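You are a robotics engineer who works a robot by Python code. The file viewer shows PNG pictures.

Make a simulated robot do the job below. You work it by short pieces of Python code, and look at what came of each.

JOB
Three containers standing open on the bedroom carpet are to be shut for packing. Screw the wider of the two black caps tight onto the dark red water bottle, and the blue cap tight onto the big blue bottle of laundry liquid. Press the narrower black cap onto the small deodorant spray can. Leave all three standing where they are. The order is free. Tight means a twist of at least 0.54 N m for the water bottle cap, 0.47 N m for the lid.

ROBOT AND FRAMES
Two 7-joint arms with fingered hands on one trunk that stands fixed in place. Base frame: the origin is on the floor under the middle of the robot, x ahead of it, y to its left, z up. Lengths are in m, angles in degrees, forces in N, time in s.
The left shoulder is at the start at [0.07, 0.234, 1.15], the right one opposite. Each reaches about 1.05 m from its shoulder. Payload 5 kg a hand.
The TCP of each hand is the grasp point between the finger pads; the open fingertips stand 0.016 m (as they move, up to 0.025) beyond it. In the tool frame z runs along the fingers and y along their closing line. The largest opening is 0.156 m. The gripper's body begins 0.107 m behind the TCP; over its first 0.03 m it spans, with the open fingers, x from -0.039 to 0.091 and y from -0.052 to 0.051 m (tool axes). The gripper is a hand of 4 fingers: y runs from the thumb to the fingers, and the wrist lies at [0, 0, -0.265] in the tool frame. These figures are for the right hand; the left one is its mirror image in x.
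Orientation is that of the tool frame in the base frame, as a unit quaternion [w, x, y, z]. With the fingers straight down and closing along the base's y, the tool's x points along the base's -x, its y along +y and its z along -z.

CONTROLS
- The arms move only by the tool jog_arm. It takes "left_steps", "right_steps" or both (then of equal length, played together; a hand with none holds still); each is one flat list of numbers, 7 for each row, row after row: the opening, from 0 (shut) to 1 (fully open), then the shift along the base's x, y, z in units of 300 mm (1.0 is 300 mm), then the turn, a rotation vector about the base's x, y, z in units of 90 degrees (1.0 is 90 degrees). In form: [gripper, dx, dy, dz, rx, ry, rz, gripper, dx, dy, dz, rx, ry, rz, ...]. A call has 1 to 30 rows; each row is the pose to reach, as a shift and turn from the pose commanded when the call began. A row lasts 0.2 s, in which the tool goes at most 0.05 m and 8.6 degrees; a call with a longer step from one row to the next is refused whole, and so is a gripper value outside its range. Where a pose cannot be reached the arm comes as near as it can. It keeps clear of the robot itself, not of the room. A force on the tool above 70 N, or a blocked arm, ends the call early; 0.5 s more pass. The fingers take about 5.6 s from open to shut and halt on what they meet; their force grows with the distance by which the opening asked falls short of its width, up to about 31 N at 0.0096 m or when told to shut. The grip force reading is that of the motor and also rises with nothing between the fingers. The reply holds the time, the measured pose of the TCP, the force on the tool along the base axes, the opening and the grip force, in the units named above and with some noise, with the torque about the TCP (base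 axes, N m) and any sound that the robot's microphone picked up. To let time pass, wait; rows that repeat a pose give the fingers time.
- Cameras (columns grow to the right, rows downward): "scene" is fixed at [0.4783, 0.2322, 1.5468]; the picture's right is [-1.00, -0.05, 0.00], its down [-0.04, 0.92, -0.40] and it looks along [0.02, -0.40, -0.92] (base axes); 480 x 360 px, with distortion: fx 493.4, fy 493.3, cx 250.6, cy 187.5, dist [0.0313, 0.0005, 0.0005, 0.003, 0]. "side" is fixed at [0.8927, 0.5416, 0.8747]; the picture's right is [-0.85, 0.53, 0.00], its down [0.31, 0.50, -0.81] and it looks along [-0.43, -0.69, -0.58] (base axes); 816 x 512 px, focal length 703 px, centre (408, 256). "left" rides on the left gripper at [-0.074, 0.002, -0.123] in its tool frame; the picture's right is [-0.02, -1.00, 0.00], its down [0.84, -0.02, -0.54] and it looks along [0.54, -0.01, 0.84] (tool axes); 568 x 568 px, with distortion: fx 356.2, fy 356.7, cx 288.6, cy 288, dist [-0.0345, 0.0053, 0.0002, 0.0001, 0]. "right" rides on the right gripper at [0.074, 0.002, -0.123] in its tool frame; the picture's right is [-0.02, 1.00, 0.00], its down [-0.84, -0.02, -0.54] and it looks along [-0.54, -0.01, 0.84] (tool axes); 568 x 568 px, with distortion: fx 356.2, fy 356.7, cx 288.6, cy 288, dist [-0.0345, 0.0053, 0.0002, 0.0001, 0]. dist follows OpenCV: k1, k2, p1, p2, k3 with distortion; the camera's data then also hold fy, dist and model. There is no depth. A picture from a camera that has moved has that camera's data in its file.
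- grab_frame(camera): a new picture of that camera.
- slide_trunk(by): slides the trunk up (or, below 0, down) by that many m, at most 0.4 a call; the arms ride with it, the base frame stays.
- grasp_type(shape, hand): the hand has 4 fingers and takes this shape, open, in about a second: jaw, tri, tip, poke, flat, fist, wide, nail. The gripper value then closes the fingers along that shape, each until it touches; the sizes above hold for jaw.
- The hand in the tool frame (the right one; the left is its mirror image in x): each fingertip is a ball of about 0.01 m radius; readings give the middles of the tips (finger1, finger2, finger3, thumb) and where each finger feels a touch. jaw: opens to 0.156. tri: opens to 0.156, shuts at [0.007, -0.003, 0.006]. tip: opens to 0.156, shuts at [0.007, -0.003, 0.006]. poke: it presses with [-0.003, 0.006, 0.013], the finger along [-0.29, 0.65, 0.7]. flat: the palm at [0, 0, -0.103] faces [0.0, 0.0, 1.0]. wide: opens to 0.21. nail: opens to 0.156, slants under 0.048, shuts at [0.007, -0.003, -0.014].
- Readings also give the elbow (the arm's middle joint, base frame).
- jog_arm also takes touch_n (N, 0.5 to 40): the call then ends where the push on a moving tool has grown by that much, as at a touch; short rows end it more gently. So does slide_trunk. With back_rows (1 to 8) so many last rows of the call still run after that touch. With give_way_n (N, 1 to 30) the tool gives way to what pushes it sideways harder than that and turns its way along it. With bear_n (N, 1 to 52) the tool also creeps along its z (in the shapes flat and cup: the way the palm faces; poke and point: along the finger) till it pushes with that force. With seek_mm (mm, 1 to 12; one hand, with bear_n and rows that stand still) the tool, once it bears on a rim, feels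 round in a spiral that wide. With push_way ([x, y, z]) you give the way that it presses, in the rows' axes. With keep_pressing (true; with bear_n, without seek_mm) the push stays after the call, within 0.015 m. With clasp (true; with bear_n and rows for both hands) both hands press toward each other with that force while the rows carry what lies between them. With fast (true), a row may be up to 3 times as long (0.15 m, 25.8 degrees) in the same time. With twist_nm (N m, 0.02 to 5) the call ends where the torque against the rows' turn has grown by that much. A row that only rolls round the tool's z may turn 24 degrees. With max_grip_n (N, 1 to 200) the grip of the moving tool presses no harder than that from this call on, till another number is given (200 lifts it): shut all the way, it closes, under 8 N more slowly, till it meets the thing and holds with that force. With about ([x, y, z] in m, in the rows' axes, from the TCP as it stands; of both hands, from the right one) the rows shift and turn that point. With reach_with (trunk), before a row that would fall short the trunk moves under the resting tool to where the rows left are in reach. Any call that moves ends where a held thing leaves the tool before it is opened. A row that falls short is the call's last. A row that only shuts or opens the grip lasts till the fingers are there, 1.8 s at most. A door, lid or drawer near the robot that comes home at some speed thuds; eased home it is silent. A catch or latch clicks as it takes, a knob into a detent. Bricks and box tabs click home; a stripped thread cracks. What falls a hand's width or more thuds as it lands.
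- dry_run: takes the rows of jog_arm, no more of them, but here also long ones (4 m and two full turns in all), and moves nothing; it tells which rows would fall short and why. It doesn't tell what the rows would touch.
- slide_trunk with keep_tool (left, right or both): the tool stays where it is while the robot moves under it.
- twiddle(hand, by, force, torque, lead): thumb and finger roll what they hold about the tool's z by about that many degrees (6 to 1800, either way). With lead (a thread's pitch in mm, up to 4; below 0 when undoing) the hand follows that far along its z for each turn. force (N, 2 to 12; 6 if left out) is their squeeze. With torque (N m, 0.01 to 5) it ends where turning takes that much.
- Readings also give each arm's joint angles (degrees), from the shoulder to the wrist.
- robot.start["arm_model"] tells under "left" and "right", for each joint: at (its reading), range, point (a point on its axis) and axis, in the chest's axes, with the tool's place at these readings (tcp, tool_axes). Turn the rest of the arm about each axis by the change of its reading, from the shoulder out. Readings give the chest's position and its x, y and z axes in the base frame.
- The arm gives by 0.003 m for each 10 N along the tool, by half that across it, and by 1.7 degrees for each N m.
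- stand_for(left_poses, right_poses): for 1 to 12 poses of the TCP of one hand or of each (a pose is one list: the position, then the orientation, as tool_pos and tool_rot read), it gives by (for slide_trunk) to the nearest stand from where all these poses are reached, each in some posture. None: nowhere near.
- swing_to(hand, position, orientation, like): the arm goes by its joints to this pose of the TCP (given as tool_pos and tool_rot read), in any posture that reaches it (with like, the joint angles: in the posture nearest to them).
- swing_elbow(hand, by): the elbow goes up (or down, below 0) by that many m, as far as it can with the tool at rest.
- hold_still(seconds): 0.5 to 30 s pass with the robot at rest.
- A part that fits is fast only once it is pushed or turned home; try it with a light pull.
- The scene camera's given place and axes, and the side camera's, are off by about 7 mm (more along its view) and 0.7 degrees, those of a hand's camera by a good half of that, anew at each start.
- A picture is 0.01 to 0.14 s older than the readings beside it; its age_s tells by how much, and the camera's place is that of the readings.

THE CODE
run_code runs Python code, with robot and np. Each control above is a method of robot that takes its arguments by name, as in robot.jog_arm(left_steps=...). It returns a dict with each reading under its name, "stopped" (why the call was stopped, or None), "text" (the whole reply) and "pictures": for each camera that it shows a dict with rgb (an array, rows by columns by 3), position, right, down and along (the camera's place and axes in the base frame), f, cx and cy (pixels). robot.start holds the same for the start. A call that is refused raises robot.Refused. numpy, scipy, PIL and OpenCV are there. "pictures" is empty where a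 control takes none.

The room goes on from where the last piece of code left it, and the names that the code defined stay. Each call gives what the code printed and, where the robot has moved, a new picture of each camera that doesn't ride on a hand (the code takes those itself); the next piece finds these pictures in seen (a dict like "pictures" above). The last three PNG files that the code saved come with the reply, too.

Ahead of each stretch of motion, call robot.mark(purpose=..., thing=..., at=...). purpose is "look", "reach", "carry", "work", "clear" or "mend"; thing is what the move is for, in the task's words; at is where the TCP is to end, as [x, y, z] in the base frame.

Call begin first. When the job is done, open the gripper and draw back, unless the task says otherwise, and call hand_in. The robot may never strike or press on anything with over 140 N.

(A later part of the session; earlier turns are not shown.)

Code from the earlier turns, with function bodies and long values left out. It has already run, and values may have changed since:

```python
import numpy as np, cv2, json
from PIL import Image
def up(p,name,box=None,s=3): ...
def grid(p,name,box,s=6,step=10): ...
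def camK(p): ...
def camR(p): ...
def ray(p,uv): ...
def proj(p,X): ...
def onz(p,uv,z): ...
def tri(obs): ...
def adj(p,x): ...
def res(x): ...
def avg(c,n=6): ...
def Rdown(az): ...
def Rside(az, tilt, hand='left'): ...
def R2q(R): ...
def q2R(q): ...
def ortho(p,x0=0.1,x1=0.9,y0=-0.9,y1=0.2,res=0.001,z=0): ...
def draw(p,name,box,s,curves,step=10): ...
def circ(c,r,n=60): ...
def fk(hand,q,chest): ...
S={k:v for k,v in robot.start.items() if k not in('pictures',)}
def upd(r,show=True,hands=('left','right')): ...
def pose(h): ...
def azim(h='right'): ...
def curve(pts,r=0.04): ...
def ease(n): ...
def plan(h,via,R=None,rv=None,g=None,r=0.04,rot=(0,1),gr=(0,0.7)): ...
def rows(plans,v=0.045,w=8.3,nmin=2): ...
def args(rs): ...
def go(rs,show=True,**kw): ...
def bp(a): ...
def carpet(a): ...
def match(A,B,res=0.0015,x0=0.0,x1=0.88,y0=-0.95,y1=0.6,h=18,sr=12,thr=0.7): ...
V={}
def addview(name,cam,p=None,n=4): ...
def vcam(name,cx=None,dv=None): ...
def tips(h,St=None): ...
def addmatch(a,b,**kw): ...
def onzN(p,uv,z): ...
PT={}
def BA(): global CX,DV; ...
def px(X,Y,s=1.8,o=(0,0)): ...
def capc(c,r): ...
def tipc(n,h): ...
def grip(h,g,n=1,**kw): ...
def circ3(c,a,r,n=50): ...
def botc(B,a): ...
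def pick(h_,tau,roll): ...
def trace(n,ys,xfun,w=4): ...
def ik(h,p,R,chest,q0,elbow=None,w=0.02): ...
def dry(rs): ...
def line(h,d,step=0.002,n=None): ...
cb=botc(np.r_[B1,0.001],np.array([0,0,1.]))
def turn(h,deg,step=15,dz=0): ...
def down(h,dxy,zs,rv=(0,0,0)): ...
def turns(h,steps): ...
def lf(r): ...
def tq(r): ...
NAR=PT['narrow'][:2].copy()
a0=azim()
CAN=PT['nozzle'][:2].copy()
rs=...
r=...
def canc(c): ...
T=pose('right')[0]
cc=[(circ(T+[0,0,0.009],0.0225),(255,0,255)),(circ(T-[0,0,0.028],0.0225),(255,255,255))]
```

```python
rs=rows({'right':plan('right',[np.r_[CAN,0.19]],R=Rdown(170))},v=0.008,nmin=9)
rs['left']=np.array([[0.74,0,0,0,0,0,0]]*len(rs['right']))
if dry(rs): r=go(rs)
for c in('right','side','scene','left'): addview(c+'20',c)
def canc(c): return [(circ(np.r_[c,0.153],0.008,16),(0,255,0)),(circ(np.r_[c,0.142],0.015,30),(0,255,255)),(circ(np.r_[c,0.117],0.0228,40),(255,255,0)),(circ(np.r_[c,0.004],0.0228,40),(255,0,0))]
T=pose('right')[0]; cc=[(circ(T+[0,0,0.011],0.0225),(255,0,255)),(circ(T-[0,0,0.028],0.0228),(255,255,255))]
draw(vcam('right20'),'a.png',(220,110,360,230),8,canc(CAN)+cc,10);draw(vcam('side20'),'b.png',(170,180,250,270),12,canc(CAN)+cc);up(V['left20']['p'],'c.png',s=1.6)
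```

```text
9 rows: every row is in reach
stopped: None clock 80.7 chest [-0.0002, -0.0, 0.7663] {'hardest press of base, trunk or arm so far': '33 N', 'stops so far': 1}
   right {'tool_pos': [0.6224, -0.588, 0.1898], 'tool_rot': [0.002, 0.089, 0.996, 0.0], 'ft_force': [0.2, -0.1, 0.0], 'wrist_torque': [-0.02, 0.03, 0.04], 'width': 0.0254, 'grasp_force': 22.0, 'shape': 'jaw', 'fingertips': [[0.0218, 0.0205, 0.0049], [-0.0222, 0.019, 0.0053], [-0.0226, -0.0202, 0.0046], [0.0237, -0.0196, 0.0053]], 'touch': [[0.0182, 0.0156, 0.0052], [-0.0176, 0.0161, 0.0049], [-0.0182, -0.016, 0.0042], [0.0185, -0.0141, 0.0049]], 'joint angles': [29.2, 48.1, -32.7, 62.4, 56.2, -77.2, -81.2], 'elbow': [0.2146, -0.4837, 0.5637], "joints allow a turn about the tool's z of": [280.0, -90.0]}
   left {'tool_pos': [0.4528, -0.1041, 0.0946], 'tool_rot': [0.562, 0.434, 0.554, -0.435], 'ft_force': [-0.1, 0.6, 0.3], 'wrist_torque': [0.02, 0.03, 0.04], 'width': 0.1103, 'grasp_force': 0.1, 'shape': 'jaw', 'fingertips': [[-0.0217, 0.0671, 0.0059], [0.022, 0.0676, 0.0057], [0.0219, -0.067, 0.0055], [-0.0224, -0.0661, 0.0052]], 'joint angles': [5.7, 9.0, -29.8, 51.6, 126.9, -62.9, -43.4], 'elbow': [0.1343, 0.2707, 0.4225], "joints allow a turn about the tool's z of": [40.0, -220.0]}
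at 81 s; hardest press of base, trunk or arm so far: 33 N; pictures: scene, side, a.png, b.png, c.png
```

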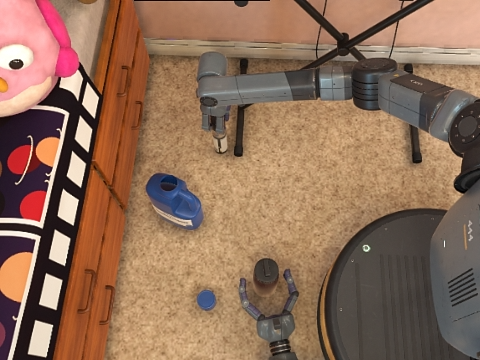

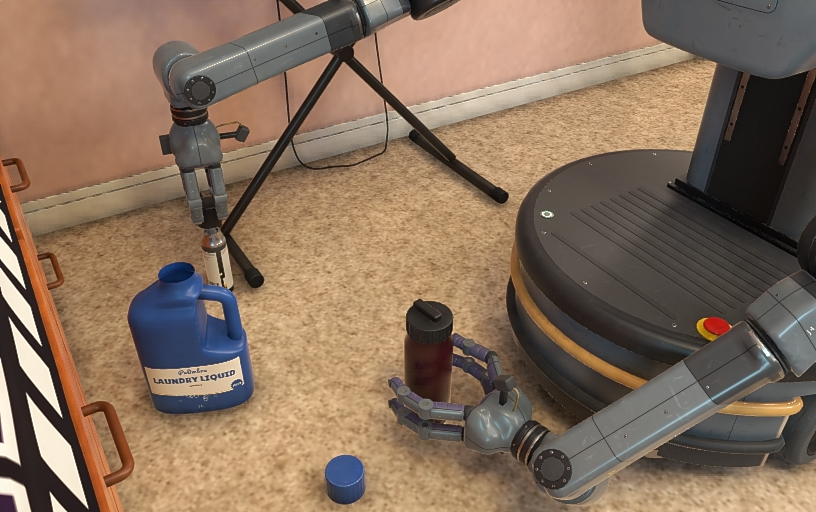

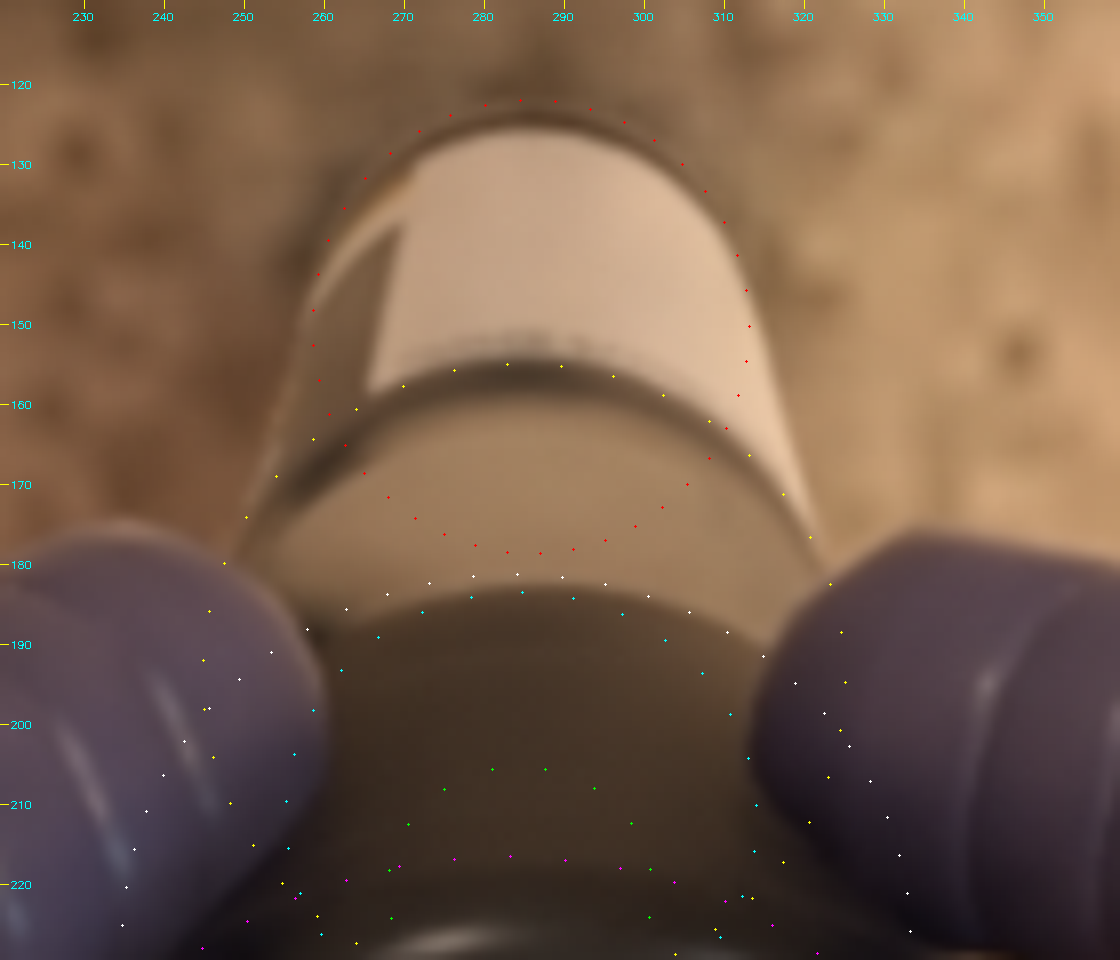

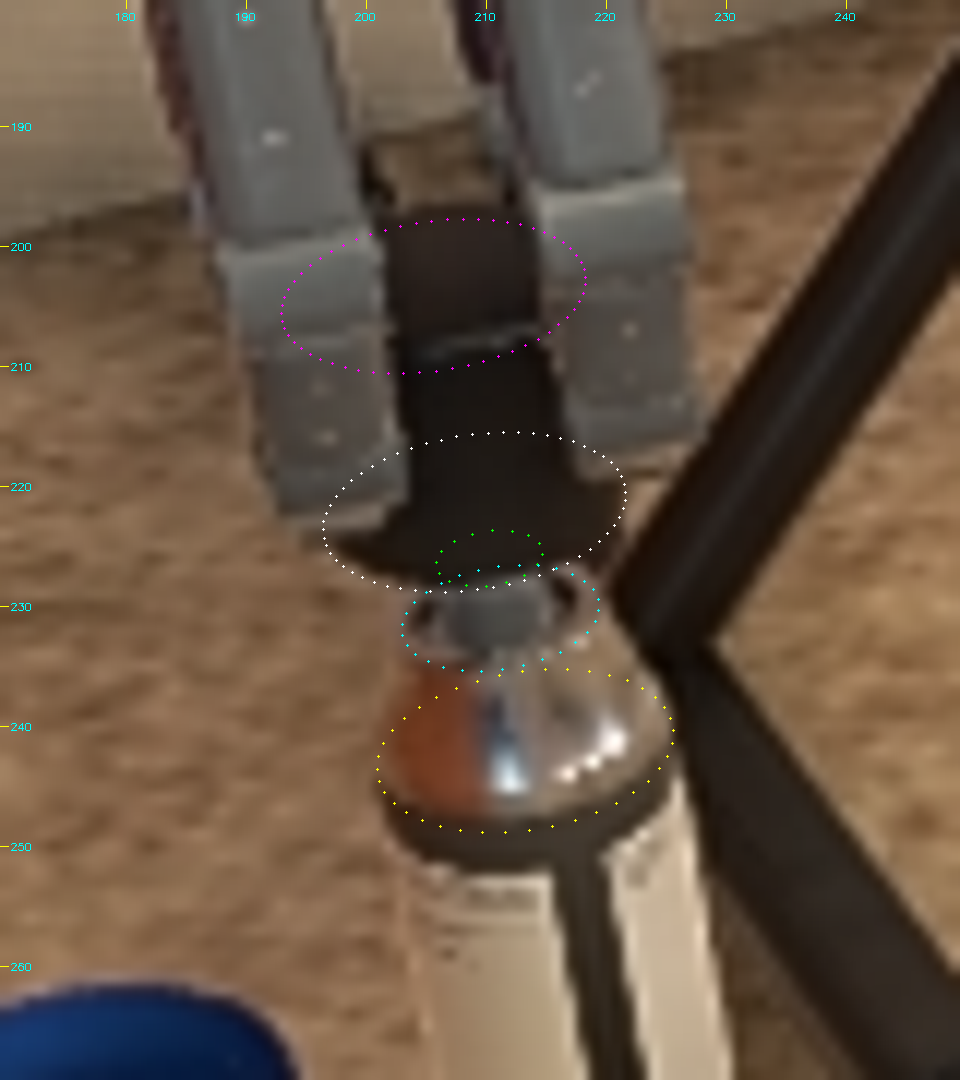

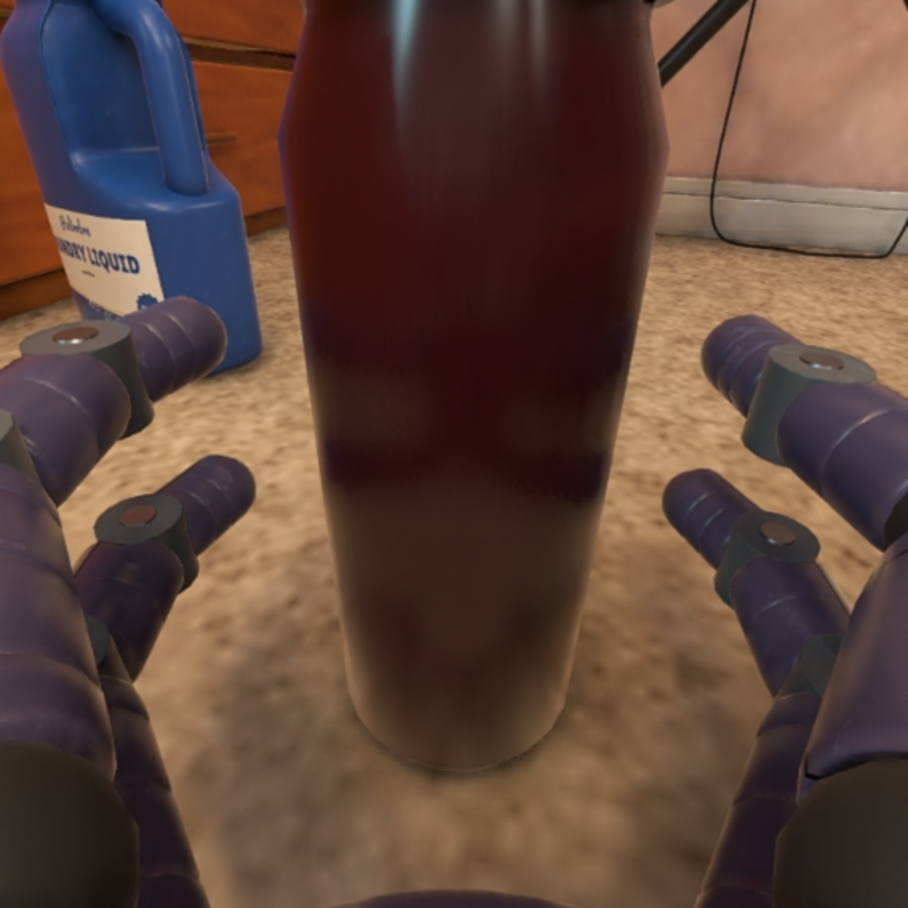

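```python
robot.mark(purpose='work',thing='narrower black cap',at=[float(CAN[0]),float(CAN[1]),0.143])
r=go(down('right',(-0.0008,0.0),np.r_[0.005,0.01,0.015,0.02,0.025,0.03,np.arange(0.033,0.054,0.0015)]),touch_n=3)
for c in('right','side'): addview(c+'21',c)
T=pose('right')[0]; cc=[(circ(T+[0,0,0.011],0.0225),(255,0,255)),(circ(T-[0,0,0.028],0.0228),(255,255,255))]
draw(vcam('right21'),'a.png',(200,110,380,340),5,canc(CAN)[2:]+cc,10);grid(vcam('side21'),'b.png',(170,195,250,285),12)
```

```text
stopped: stopped in row 12 (right hand): the force on the tool changed by as much as was asked; the commanded pose now lies on the row's line, as far along as the tool got clock 83.6 chest [-0.0003, -0.0, 0.7663] {'hardest press of base, trunk or arm so far': '33 N', 'stops so far': 1, 'stopped in row 12 (right hand)': "the force on the tool changed by as much as was asked; the commanded pose now lies on the row's line, as far along as the tool got"}
   right {'tool_pos': [0.6217, -0.5875, 0.1506], 'tool_rot': [0.002, 0.089, 0.996, 0.0], 'ft_force': [0.1, -0.8, 0.1], 'wrist_torque': [-0.05, -0.01, -0.03], 'width': 0.0251, 'grasp_force': 21.4, 'shape': 'jaw', 'fingertips': [[0.0218, 0.0205, 0.0049], [-0.0222, 0.019, 0.0053], [-0.0226, -0.0202, 0.0046], [0.0237, -0.0196, 0.0053]], 'touch': [[0.0181, 0.0157, 0.0056], [-0.0179, 0.0162, 0.0049], [-0.018, -0.0159, 0.0052], [0.018, -0.0148, 0.0052]], 'joint angles': [30.6, 44.5, -34.4, 55.4, 55.0, -73.3, -83.7], 'elbow': [0.2294, -0.468, 0.554], "joints allow a turn about the tool's z of": [280.0, -90.0]}
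at 84 s; hardest press of base, trunk or arm so far: 33 N; pictures: scene, side, a.png, b.png
```

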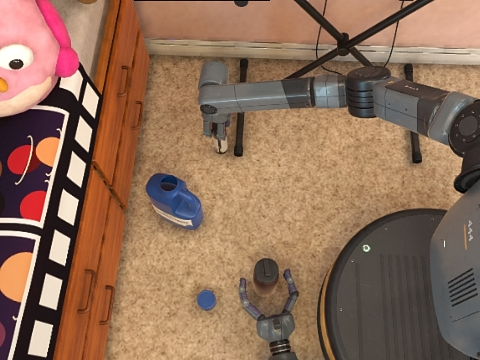

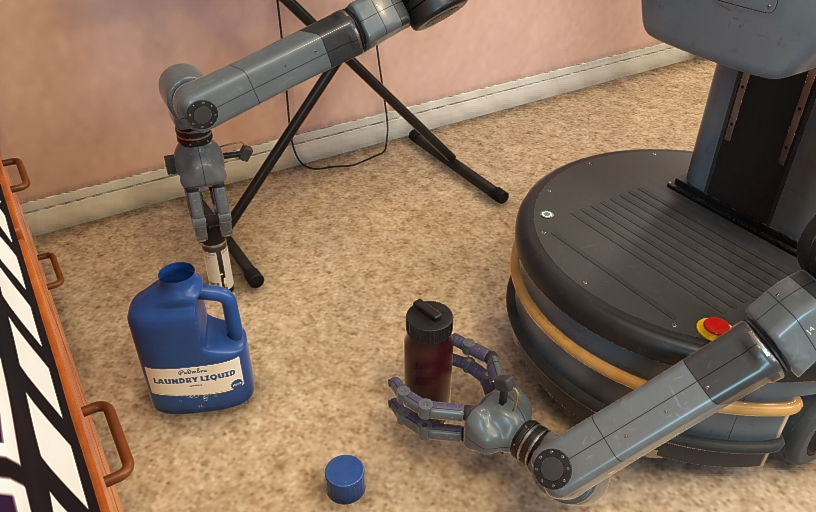

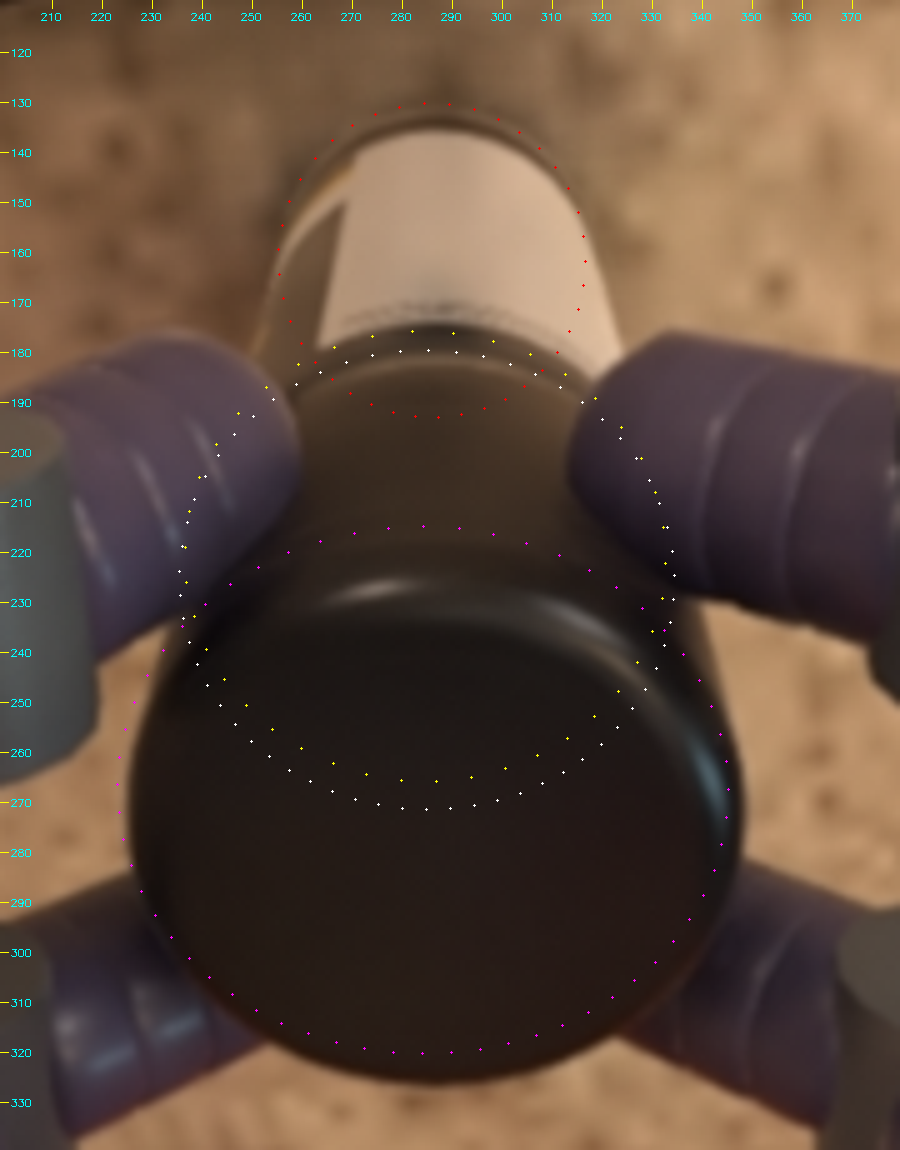

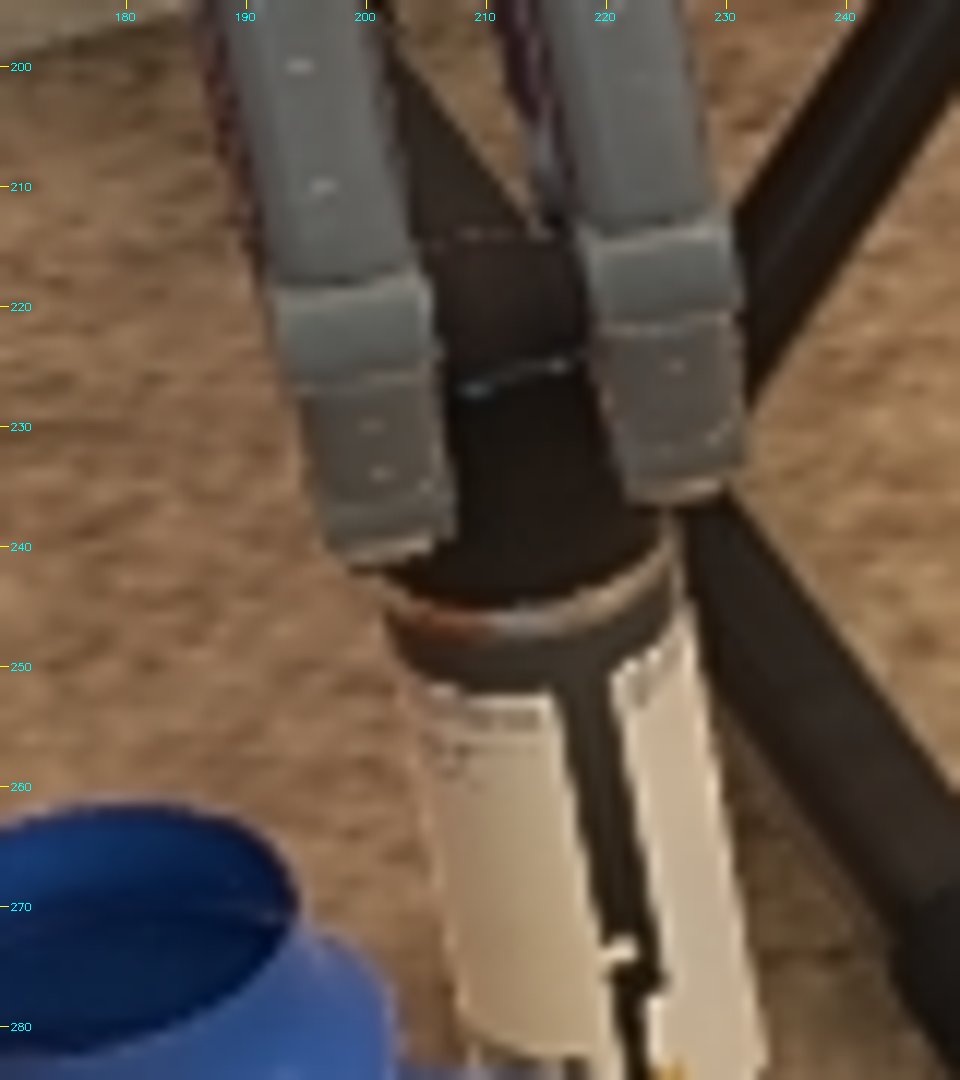

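```python
r=go(down('right',(0,0),np.r_[np.arange(0.001,0.0101,0.001),0.010,0.010]),touch_n=30,max_grip_n=31)
for c in('right','side'): addview(c+'22',c)
T=pose('right')[0]; cc=[(circ(T+[0,0,0.011],0.0225),(255,0,255)),(circ(T-[0,0,0.028],0.0228),(255,255,255))]
draw(vcam('right22'),'a.png',(200,110,380,340),5,canc(CAN)[2:]+cc,10);grid(vcam('side22'),'b.png',(170,195,250,285),12)
```

```text
stopped: None clock 86.5 chest [-0.0008, 0.0003, 0.7672] {'heard': 'snap', 'hardest press of base, trunk or arm so far': '33 N', 'stops so far': 1}
   right {'tool_pos': [0.623, -0.5883, 0.1491], 'tool_rot': [0.003, 0.09, 0.996, -0.001], 'ft_force': [-1.4, -1.5, 14.9], 'mean force': [-1.18, -0.63, 15.14], 'wrist_torque': [0.01, 0.13, -0.02], 'width': 0.0253, 'grasp_force': 30.7, 'shape': 'jaw', 'fingertips': [[0.0225, 0.02, 0.0045], [-0.0222, 0.019, 0.0053], [-0.0225, -0.0194, 0.005], [0.0233, -0.0182, 0.005]], 'touch': [[0.0175, 0.0157, 0.0042], [-0.0182, 0.0165, 0.0045], [-0.0178, -0.0148, 0.0048], [0.0186, -0.0138, 0.0058]], 'joint angles': [31.1, 43.8, -34.7, 54.2, 54.7, -72.9, -84.0], 'elbow': [0.2318, -0.465, 0.5533], "joints allow a turn about the tool's z of": [280.0, -90.0]}
at 86 s; hardest press of base, trunk or arm so far: 33 N; pictures: scene, side, a.png, b.png
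```

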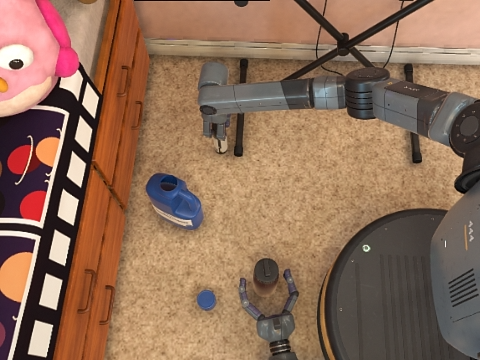

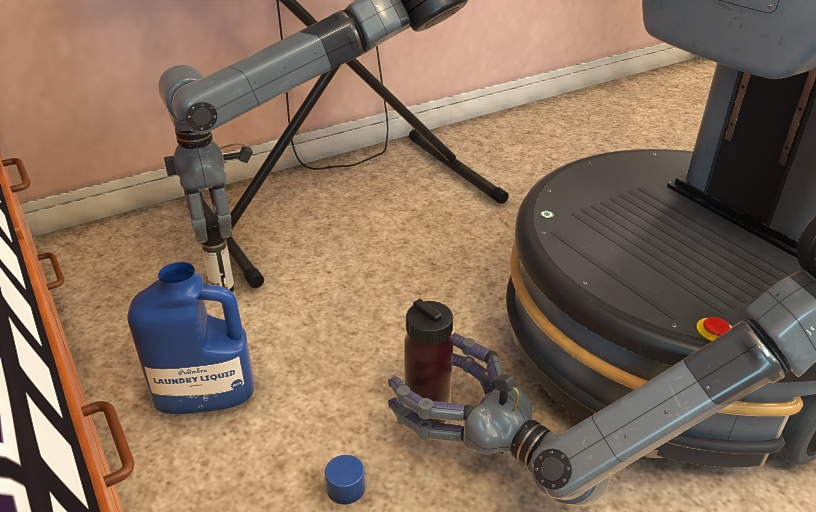

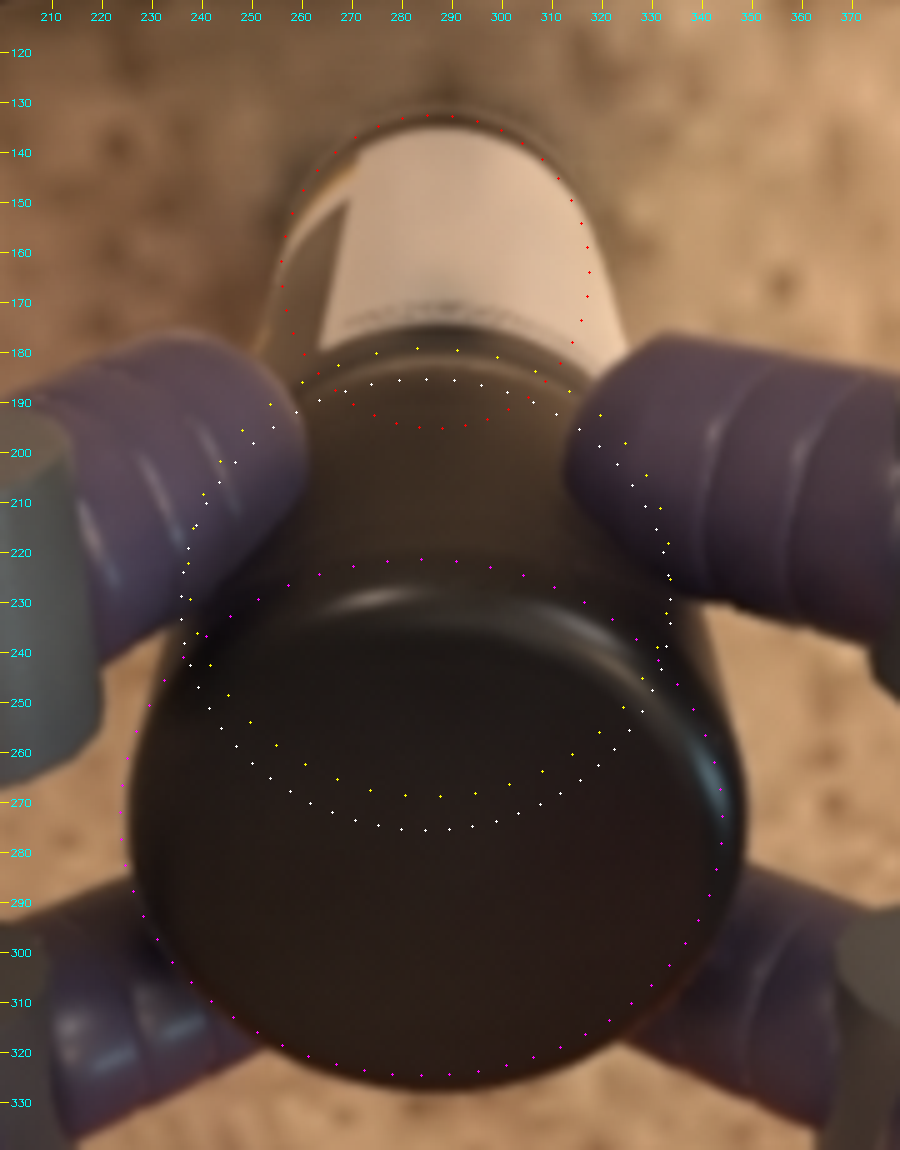

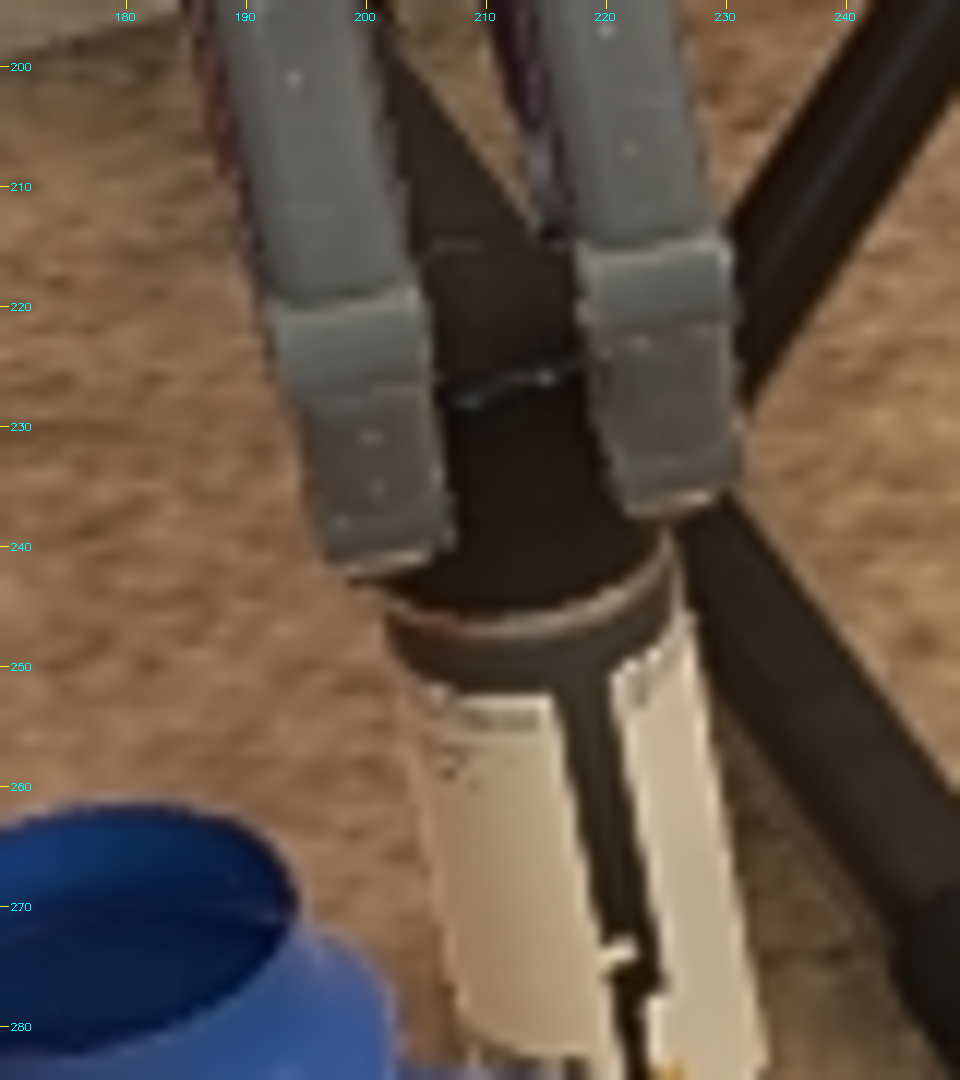

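```python
r=go(down('right',(0,0),[0.0015,0.003,0.0045,0.005,0.005]),touch_n=16)
addview('side23','side'); addview('right23','right'); zp=pose('right')[0][2]
dz=0.1506-0.015 if not r['stopped'] else None
print(zp,dz)
if dz is not None:
    lift=zp+0.005-dz
    r=go(down('right',(0,0),-np.r_[np.linspace(0,lift,6)[1:],lift,lift]))
    addview('side24','side'); addview('right24','right')
    a=np.hstack([V[n]['p']['rgb'][205:300,185:245] for n in('side22','side23','side24')]).astype(np.uint8); Image.fromarray(a).resize((180*9,95*9),Image.BICUBIC).save('a.png')
    a=np.hstack([V[n]['p']['rgb'][110:240,235:335] for n in('right22','right23','right24')]).astype(np.uint8); Image.fromarray(a).resize((1500,650),Image.BICUBIC).save('b.png')
```

```text
stopped: None clock 87.8 chest [-0.0012, 0.0007, 0.7672] {'hardest press of base, trunk or arm so far': '33 N', 'stops so far': 1}
   right {'tool_pos': [0.6226, -0.5885, 0.1483], 'tool_rot': [0.003, 0.089, 0.996, 0.001], 'ft_force': [-3.2, 1.4, 23.5], 'wrist_torque': [0.11, 0.14, 0.05], 'width': 0.0253, 'grasp_force': 31.0, 'shape': 'jaw', 'fingertips': [[0.0225, 0.02, 0.0045], [-0.0222, 0.019, 0.0053], [-0.0225, -0.0194, 0.005], [0.0246, -0.018, 0.0049]], 'touch': [[0.0187, 0.016, 0.0052], [-0.018, 0.016, 0.0047], [-0.0174, -0.0144, 0.0049], [0.0204, -0.0126, 0.005]], 'joint angles': [31.6, 43.5, -34.7, 53.3, 54.9, -72.8, -84.7], 'elbow': [0.2316, -0.4623, 0.5524], "joints allow a turn about the tool's z of": [280.0, -90.0]}
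0.1483 0.1356
stopped: None clock 89.3 chest [0.0004, 0.0, 0.7663] {'hardest press of base, trunk or arm so far': '33 N', 'stops so far': 1}
   right {'tool_pos': [0.6194, -0.5872, 0.1537], 'tool_rot': [0.001, 0.09, 0.996, 0.0], 'ft_force': [0.0, 0.1, -0.9], 'mean force': [0.46, -0.2, -0.77], 'wrist_torque': [-0.02, 0.02, -0.01], 'width': 0.0253, 'grasp_force': 31.2, 'shape': 'jaw', 'fingertips': [[0.0225, 0.02, 0.0045], [-0.0222, 0.019, 0.0053], [-0.0225, -0.0194, 0.005], [0.0246, -0.018, 0.0049]], 'touch': [[0.0174, 0.0155, 0.0051], [-0.0185, 0.0164, 0.0051], [-0.0175, -0.0145, 0.0048], [0.0186, -0.0138, 0.0046]], 'joint angles': [30.1, 44.9, -34.0, 56.5, 55.0, -73.7, -83.3], 'elbow': [0.2256, -0.4696, 0.5537], "joints allow a turn about the tool's z of": [280.0, -90.0]}
at 89 s; hardest press of base, trunk or arm so far: 33 N; pictures: scene, side, a.png, b.png
```

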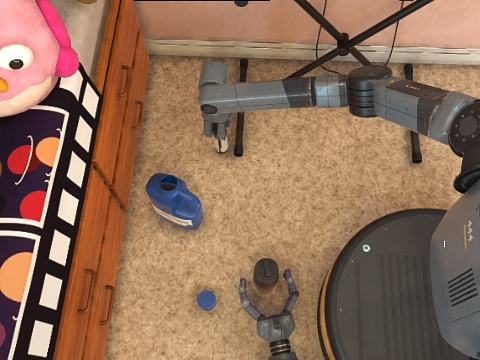

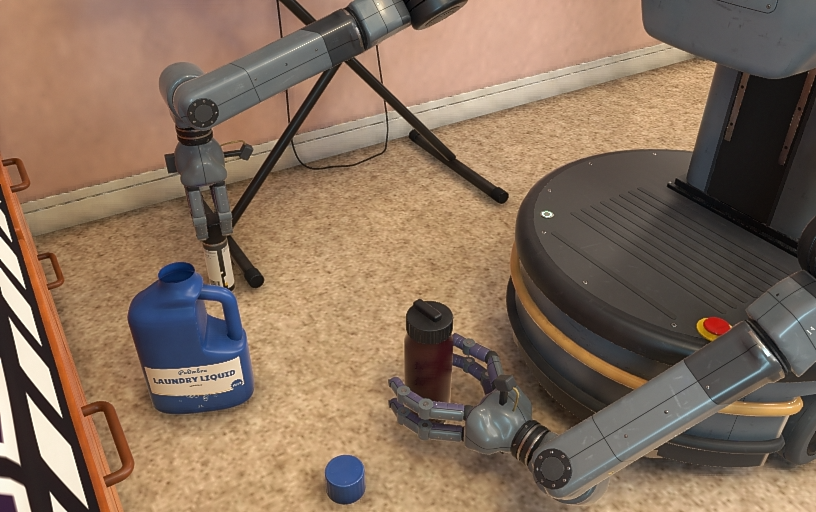

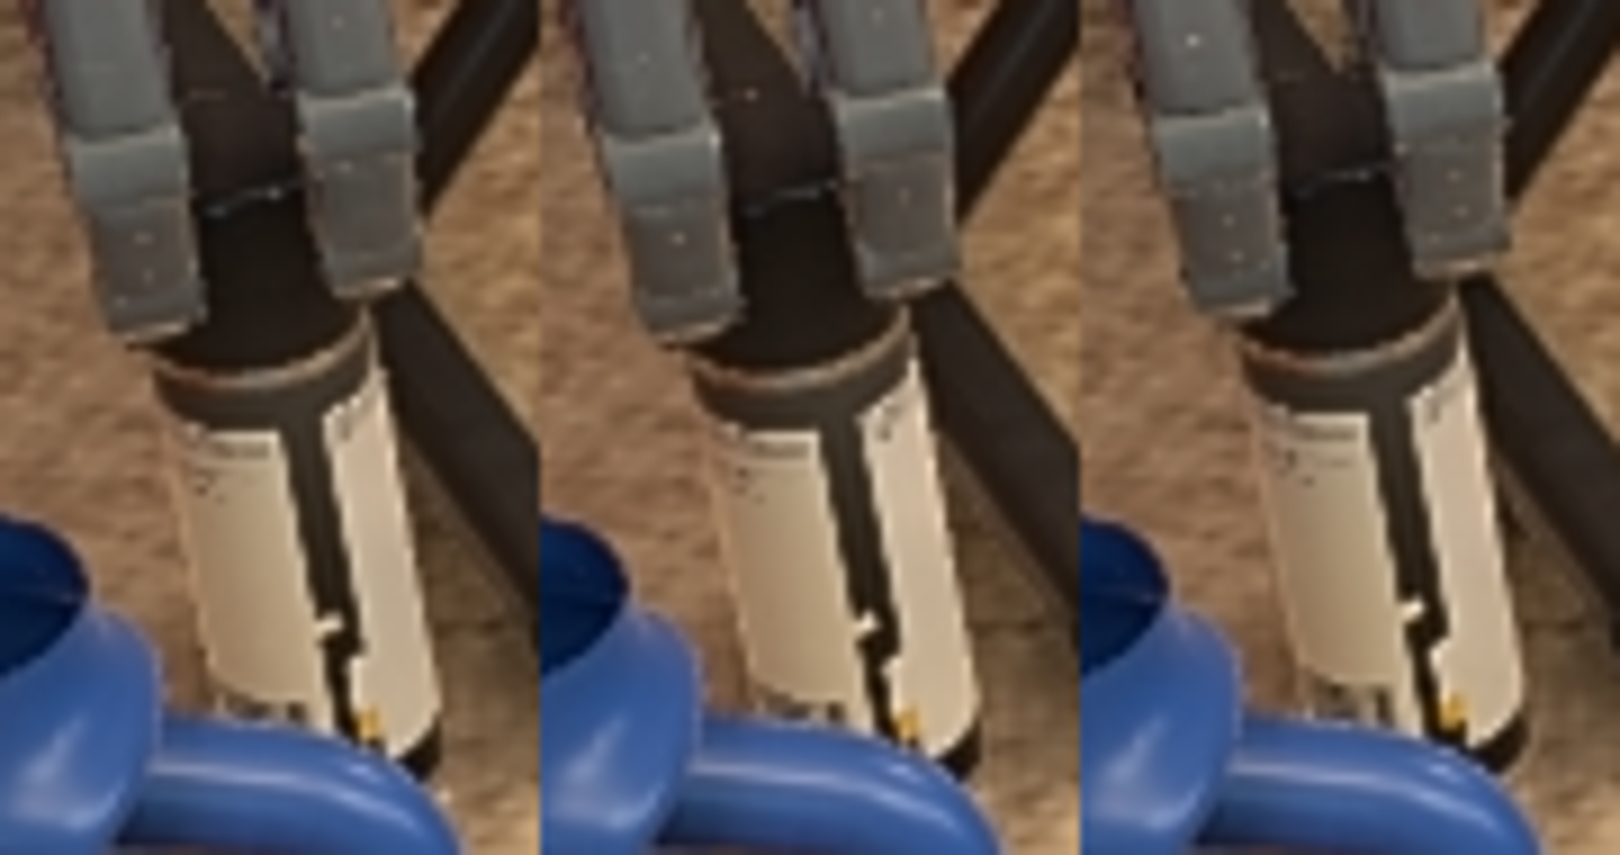

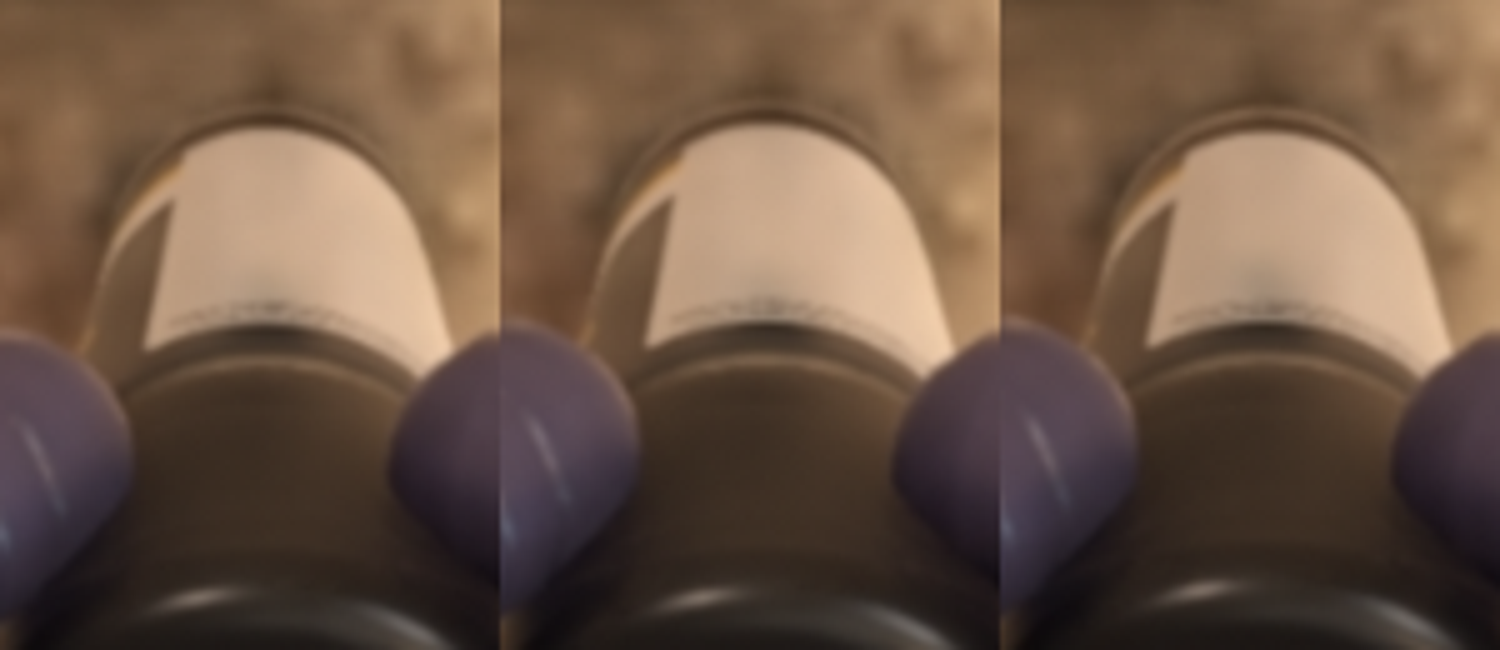

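```python
r=go(down('right',(0.0005,0),[0.002,0.004,0.005,0.006,0.007,0.008]),touch_n=2)
robot.mark(purpose='clear',thing='deodorant spray can',at=[0.621,-0.587,0.23])
r=grip('right',0.46,n=1)
if S['right_width']>0.062:
    T=pose('right')[0]; TL,RL_=pose('left')
    rs=rows({'right':plan('right',[T+[0,0,0.08]]),'left':plan('left',[TL-RL_[:,2]*0.15+[0,0,0.04]],g=0.85)},v=0.018)
    if dry(rs): r=go(rs)
print('bed foot',onz(vcam('right'),(280,377),0),onz(vcam('scene'),(127,210),0),onz(vcam('scene'),(106,355),0))
print('handle',tri([(vcam('scene'),px(232,682,2.5)),(vcam('side'),px(187,735))]),tri([(vcam('scene'),px(220,775,2.5)),(vcam('side'),px(230,845))]))
for c in('side','scene'): addview(c+'25',c)
grid(vcam('side25'),'a.png',(170,170,260,300),8)
```

```text
stopped: stopped in row 5 (right hand): the force on the tool changed by as much as was asked; the commanded pose now lies on the row's line, as far along as the tool got clock 90.8 chest [0.0003, 0.0001, 0.7663] {'hardest press of base, trunk or arm so far': '33 N', 'stops so far': 1, 'stopped in row 5 (right hand)': "the force on the tool changed by as much as was asked; the commanded pose now lies on the row's line, as far along as the tool got"}
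   right {'tool_pos': [0.6215, -0.5876, 0.1505], 'tool_rot': [0.001, 0.09, 0.996, 0.001], 'ft_force': [0.2, 0.4, 0.0], 'wrist_torque': [0.06, 0.03, -0.01], 'width': 0.0253, 'grasp_force': 31.2, 'shape': 'jaw', 'fingertips': [[0.0225, 0.02, 0.0045], [-0.0222, 0.019, 0.0053], [-0.0225, -0.0194, 0.005], [0.0246, -0.018, 0.0049]], 'touch': [[0.0186, 0.0154, 0.0047], [-0.0179, 0.0159, 0.0054], [-0.0183, -0.0145, 0.0052], [0.0194, -0.0146, 0.0047]], 'joint angles': [30.8, 44.1, -34.3, 54.9, 54.9, -73.2, -83.9], 'elbow': [0.2285, -0.4653, 0.5529], "joints allow a turn about the tool's z of": [280.0, -90.0]}
stopped: None clock 92.2 chest [0.0003, 0.0001, 0.7663] {'hardest press of base, trunk or arm so far': '33 N', 'stops so far': 1}
   right {'tool_pos': [0.6214, -0.5879, 0.1502], 'tool_rot': [0.002, 0.09, 0.996, 0.0], 'ft_force': [-0.2, -0.3, 0.9], 'mean force': [0.11, 0.55, 0.57], 'wrist_torque': [0.0, 0.02, -0.02], 'width': 0.0716, 'grasp_force': 0.1, 'shape': 'jaw', 'fingertips': [[0.0216, 0.0468, 0.0065], [-0.0224, 0.0464, 0.0067], [-0.0222, -0.0455, 0.0069], [0.0222, -0.0451, 0.0057]], 'joint angles': [30.7, 44.2, -34.3, 55.0, 54.8, -73.1, -83.9], 'elbow': [0.2256, -0.4652, 0.5537], "joints allow a turn about the tool's z of": [280.0, -90.0]}
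11 rows: every row is in reach
stopped: None clock 94.7 chest [0.0003, 0.0001, 0.7664] {'hardest press of base, trunk or arm so far': '33 N', 'stops so far': 1}
   right {'tool_pos': [0.62, -0.5889, 0.2295], 'tool_rot': [0.002, 0.09, 0.996, 0.0], 'ft_force': [0.4, -0.1, -0.3], 'wrist_torque': [-0.01, 0.02, 0.01], 'width': 0.0715, 'grasp_force': 0.0, 'shape': 'jaw', 'fingertips': [[0.0216, 0.0468, 0.0065], [-0.0221, 0.0459, 0.0049], [-0.0222, -0.0455, 0.0069], [0.0222, -0.0451, 0.0057]], 'joint angles': [27.6, 51.3, -30.1, 69.0, 57.2, -81.2, -79.1], 'elbow': [0.2038, -0.5004, 0.5742], "joints allow a turn about the tool's z of": [290.0, -90.0]}
   left {'tool_pos': [0.4157, 0.0412, 0.1346], 'tool_rot': [0.562, 0.434, 0.555, -0.434], 'ft_force': [0.1, 0.4, -0.1], 'wrist_torque': [0.02, -0.01, -0.03], 'width': 0.1319, 'grasp_force': 0.1, 'shape': 'jaw', 'fingertips': [[-0.0221, 0.0752, 0.0059], [0.0218, 0.0749, 0.0058], [0.022, -0.0748, 0.0068], [-0.0227, -0.0755, 0.0068]], 'joint angles': [-6.6, 26.3, -24.1, 71.4, 132.4, -66.9, -37.7], 'elbow': [0.0614, 0.3762, 0.4468], "joints allow a turn about the tool's z of": [140.0, -220.0]}
bed foot [ 0.9391 -0.4134  0.    ] [ 0.9215 -0.3411  0.    ] [0.9173 0.1206 0.    ]
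handle (array([ 0.8941, -0.0521,  0.3193]), [array([0.2, 0.1]), array([-0.6, -0.1])]) (array([0.8912, 0.0396, 0.3192]), [array([-0.3, -0.2]), array([1. , 0.1])])
at 95 s; hardest press of base, trunk or arm so far: 33 N; pictures: scene, side, a.png
```

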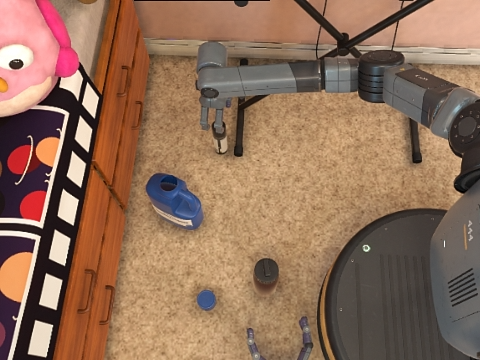

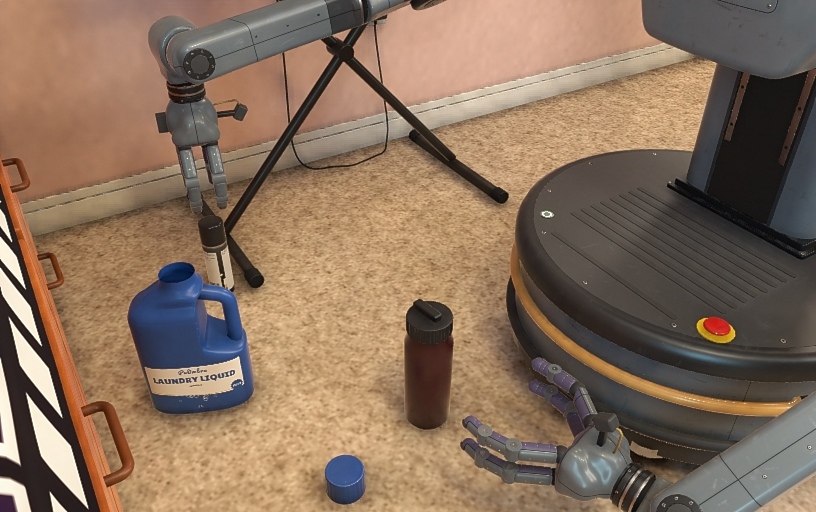

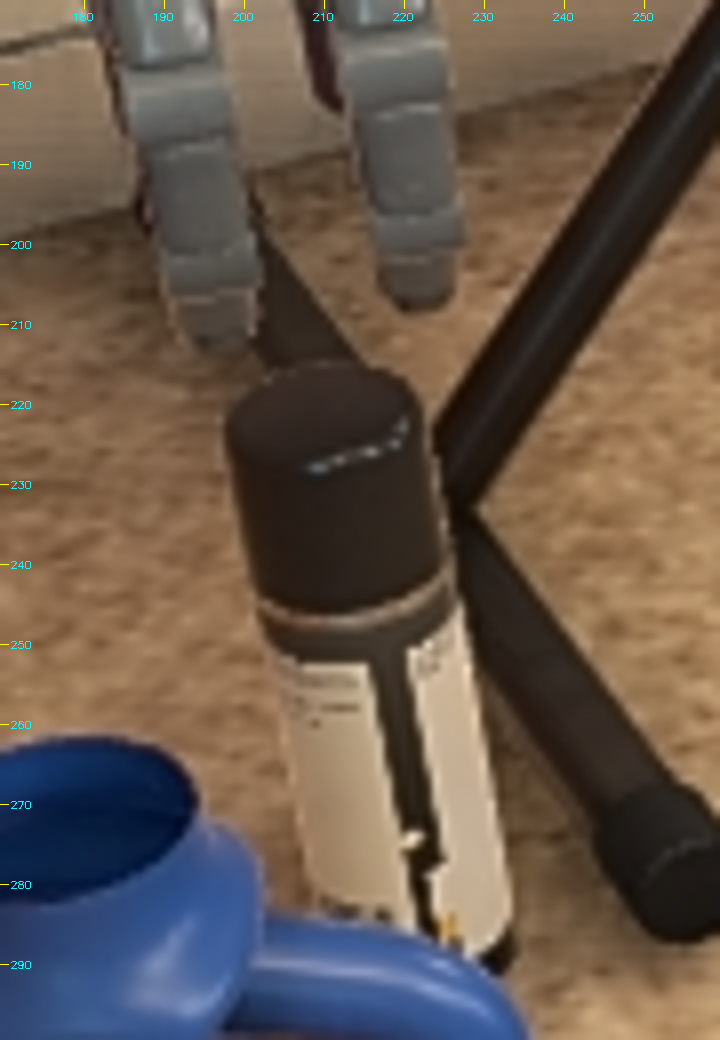

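```python
BLU=PT['blue'][:2].copy()
robot.mark(purpose='reach',thing='blue cap',at=[float(BLU[0]),float(BLU[1]),0.029])
via=[[0.59,-0.45,0.29],[0.595,-0.25,0.29],[0.632,-0.06,0.265],np.r_[BLU,0.10]]
dry(rows({'right':plan('right',via+[np.r_[BLU,0.028]],R=Rdown(245),rot=(0.3,0.8),g=0.47,r=0.07)},v=0.04))
rs=rows({'right':plan('right',via,R=Rdown(245),rot=(0.33,0.9),g=0.47,r=0.07)},v=0.04)
if dry(rs): r=go(rs)
addview('r26','right')
draw(vcam('r26'),'a.png',(130,80,440,370),4,capc(PT['blue'],0.028),20)
```

```text
21 rows: every row is in reach
19 rows: every row is in reach
stopped: None clock 99.0 chest [0.0002, 0.0003, 0.7664] {'hardest press of base, trunk or arm so far': '33 N', 'stops so far': 1}
   right {'tool_pos': [0.6284, -0.0508, 0.0984], 'tool_rot': [0.001, -0.541, 0.841, 0.0], 'ft_force': [1.0, 0.5, 0.6], 'wrist_torque': [0.0, 0.03, 0.03], 'width': 0.0722, 'grasp_force': 0.0, 'shape': 'jaw', 'fingertips': [[0.0216, 0.0468, 0.0065], [-0.0221, 0.0459, 0.0049], [-0.0222, -0.0455, 0.0069], [0.022, -0.0458, 0.0054]], 'joint angles': [39.0, 14.4, -69.5, 65.5, 43.1, -73.9, -106.7], 'elbow': [0.2964, -0.2895, 0.5016], "joints allow a turn about the tool's z of": [230.0, -70.0]}
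at 99 s; hardest press of base, trunk or arm so far: 33 N; pictures: scene, side, a.png
```

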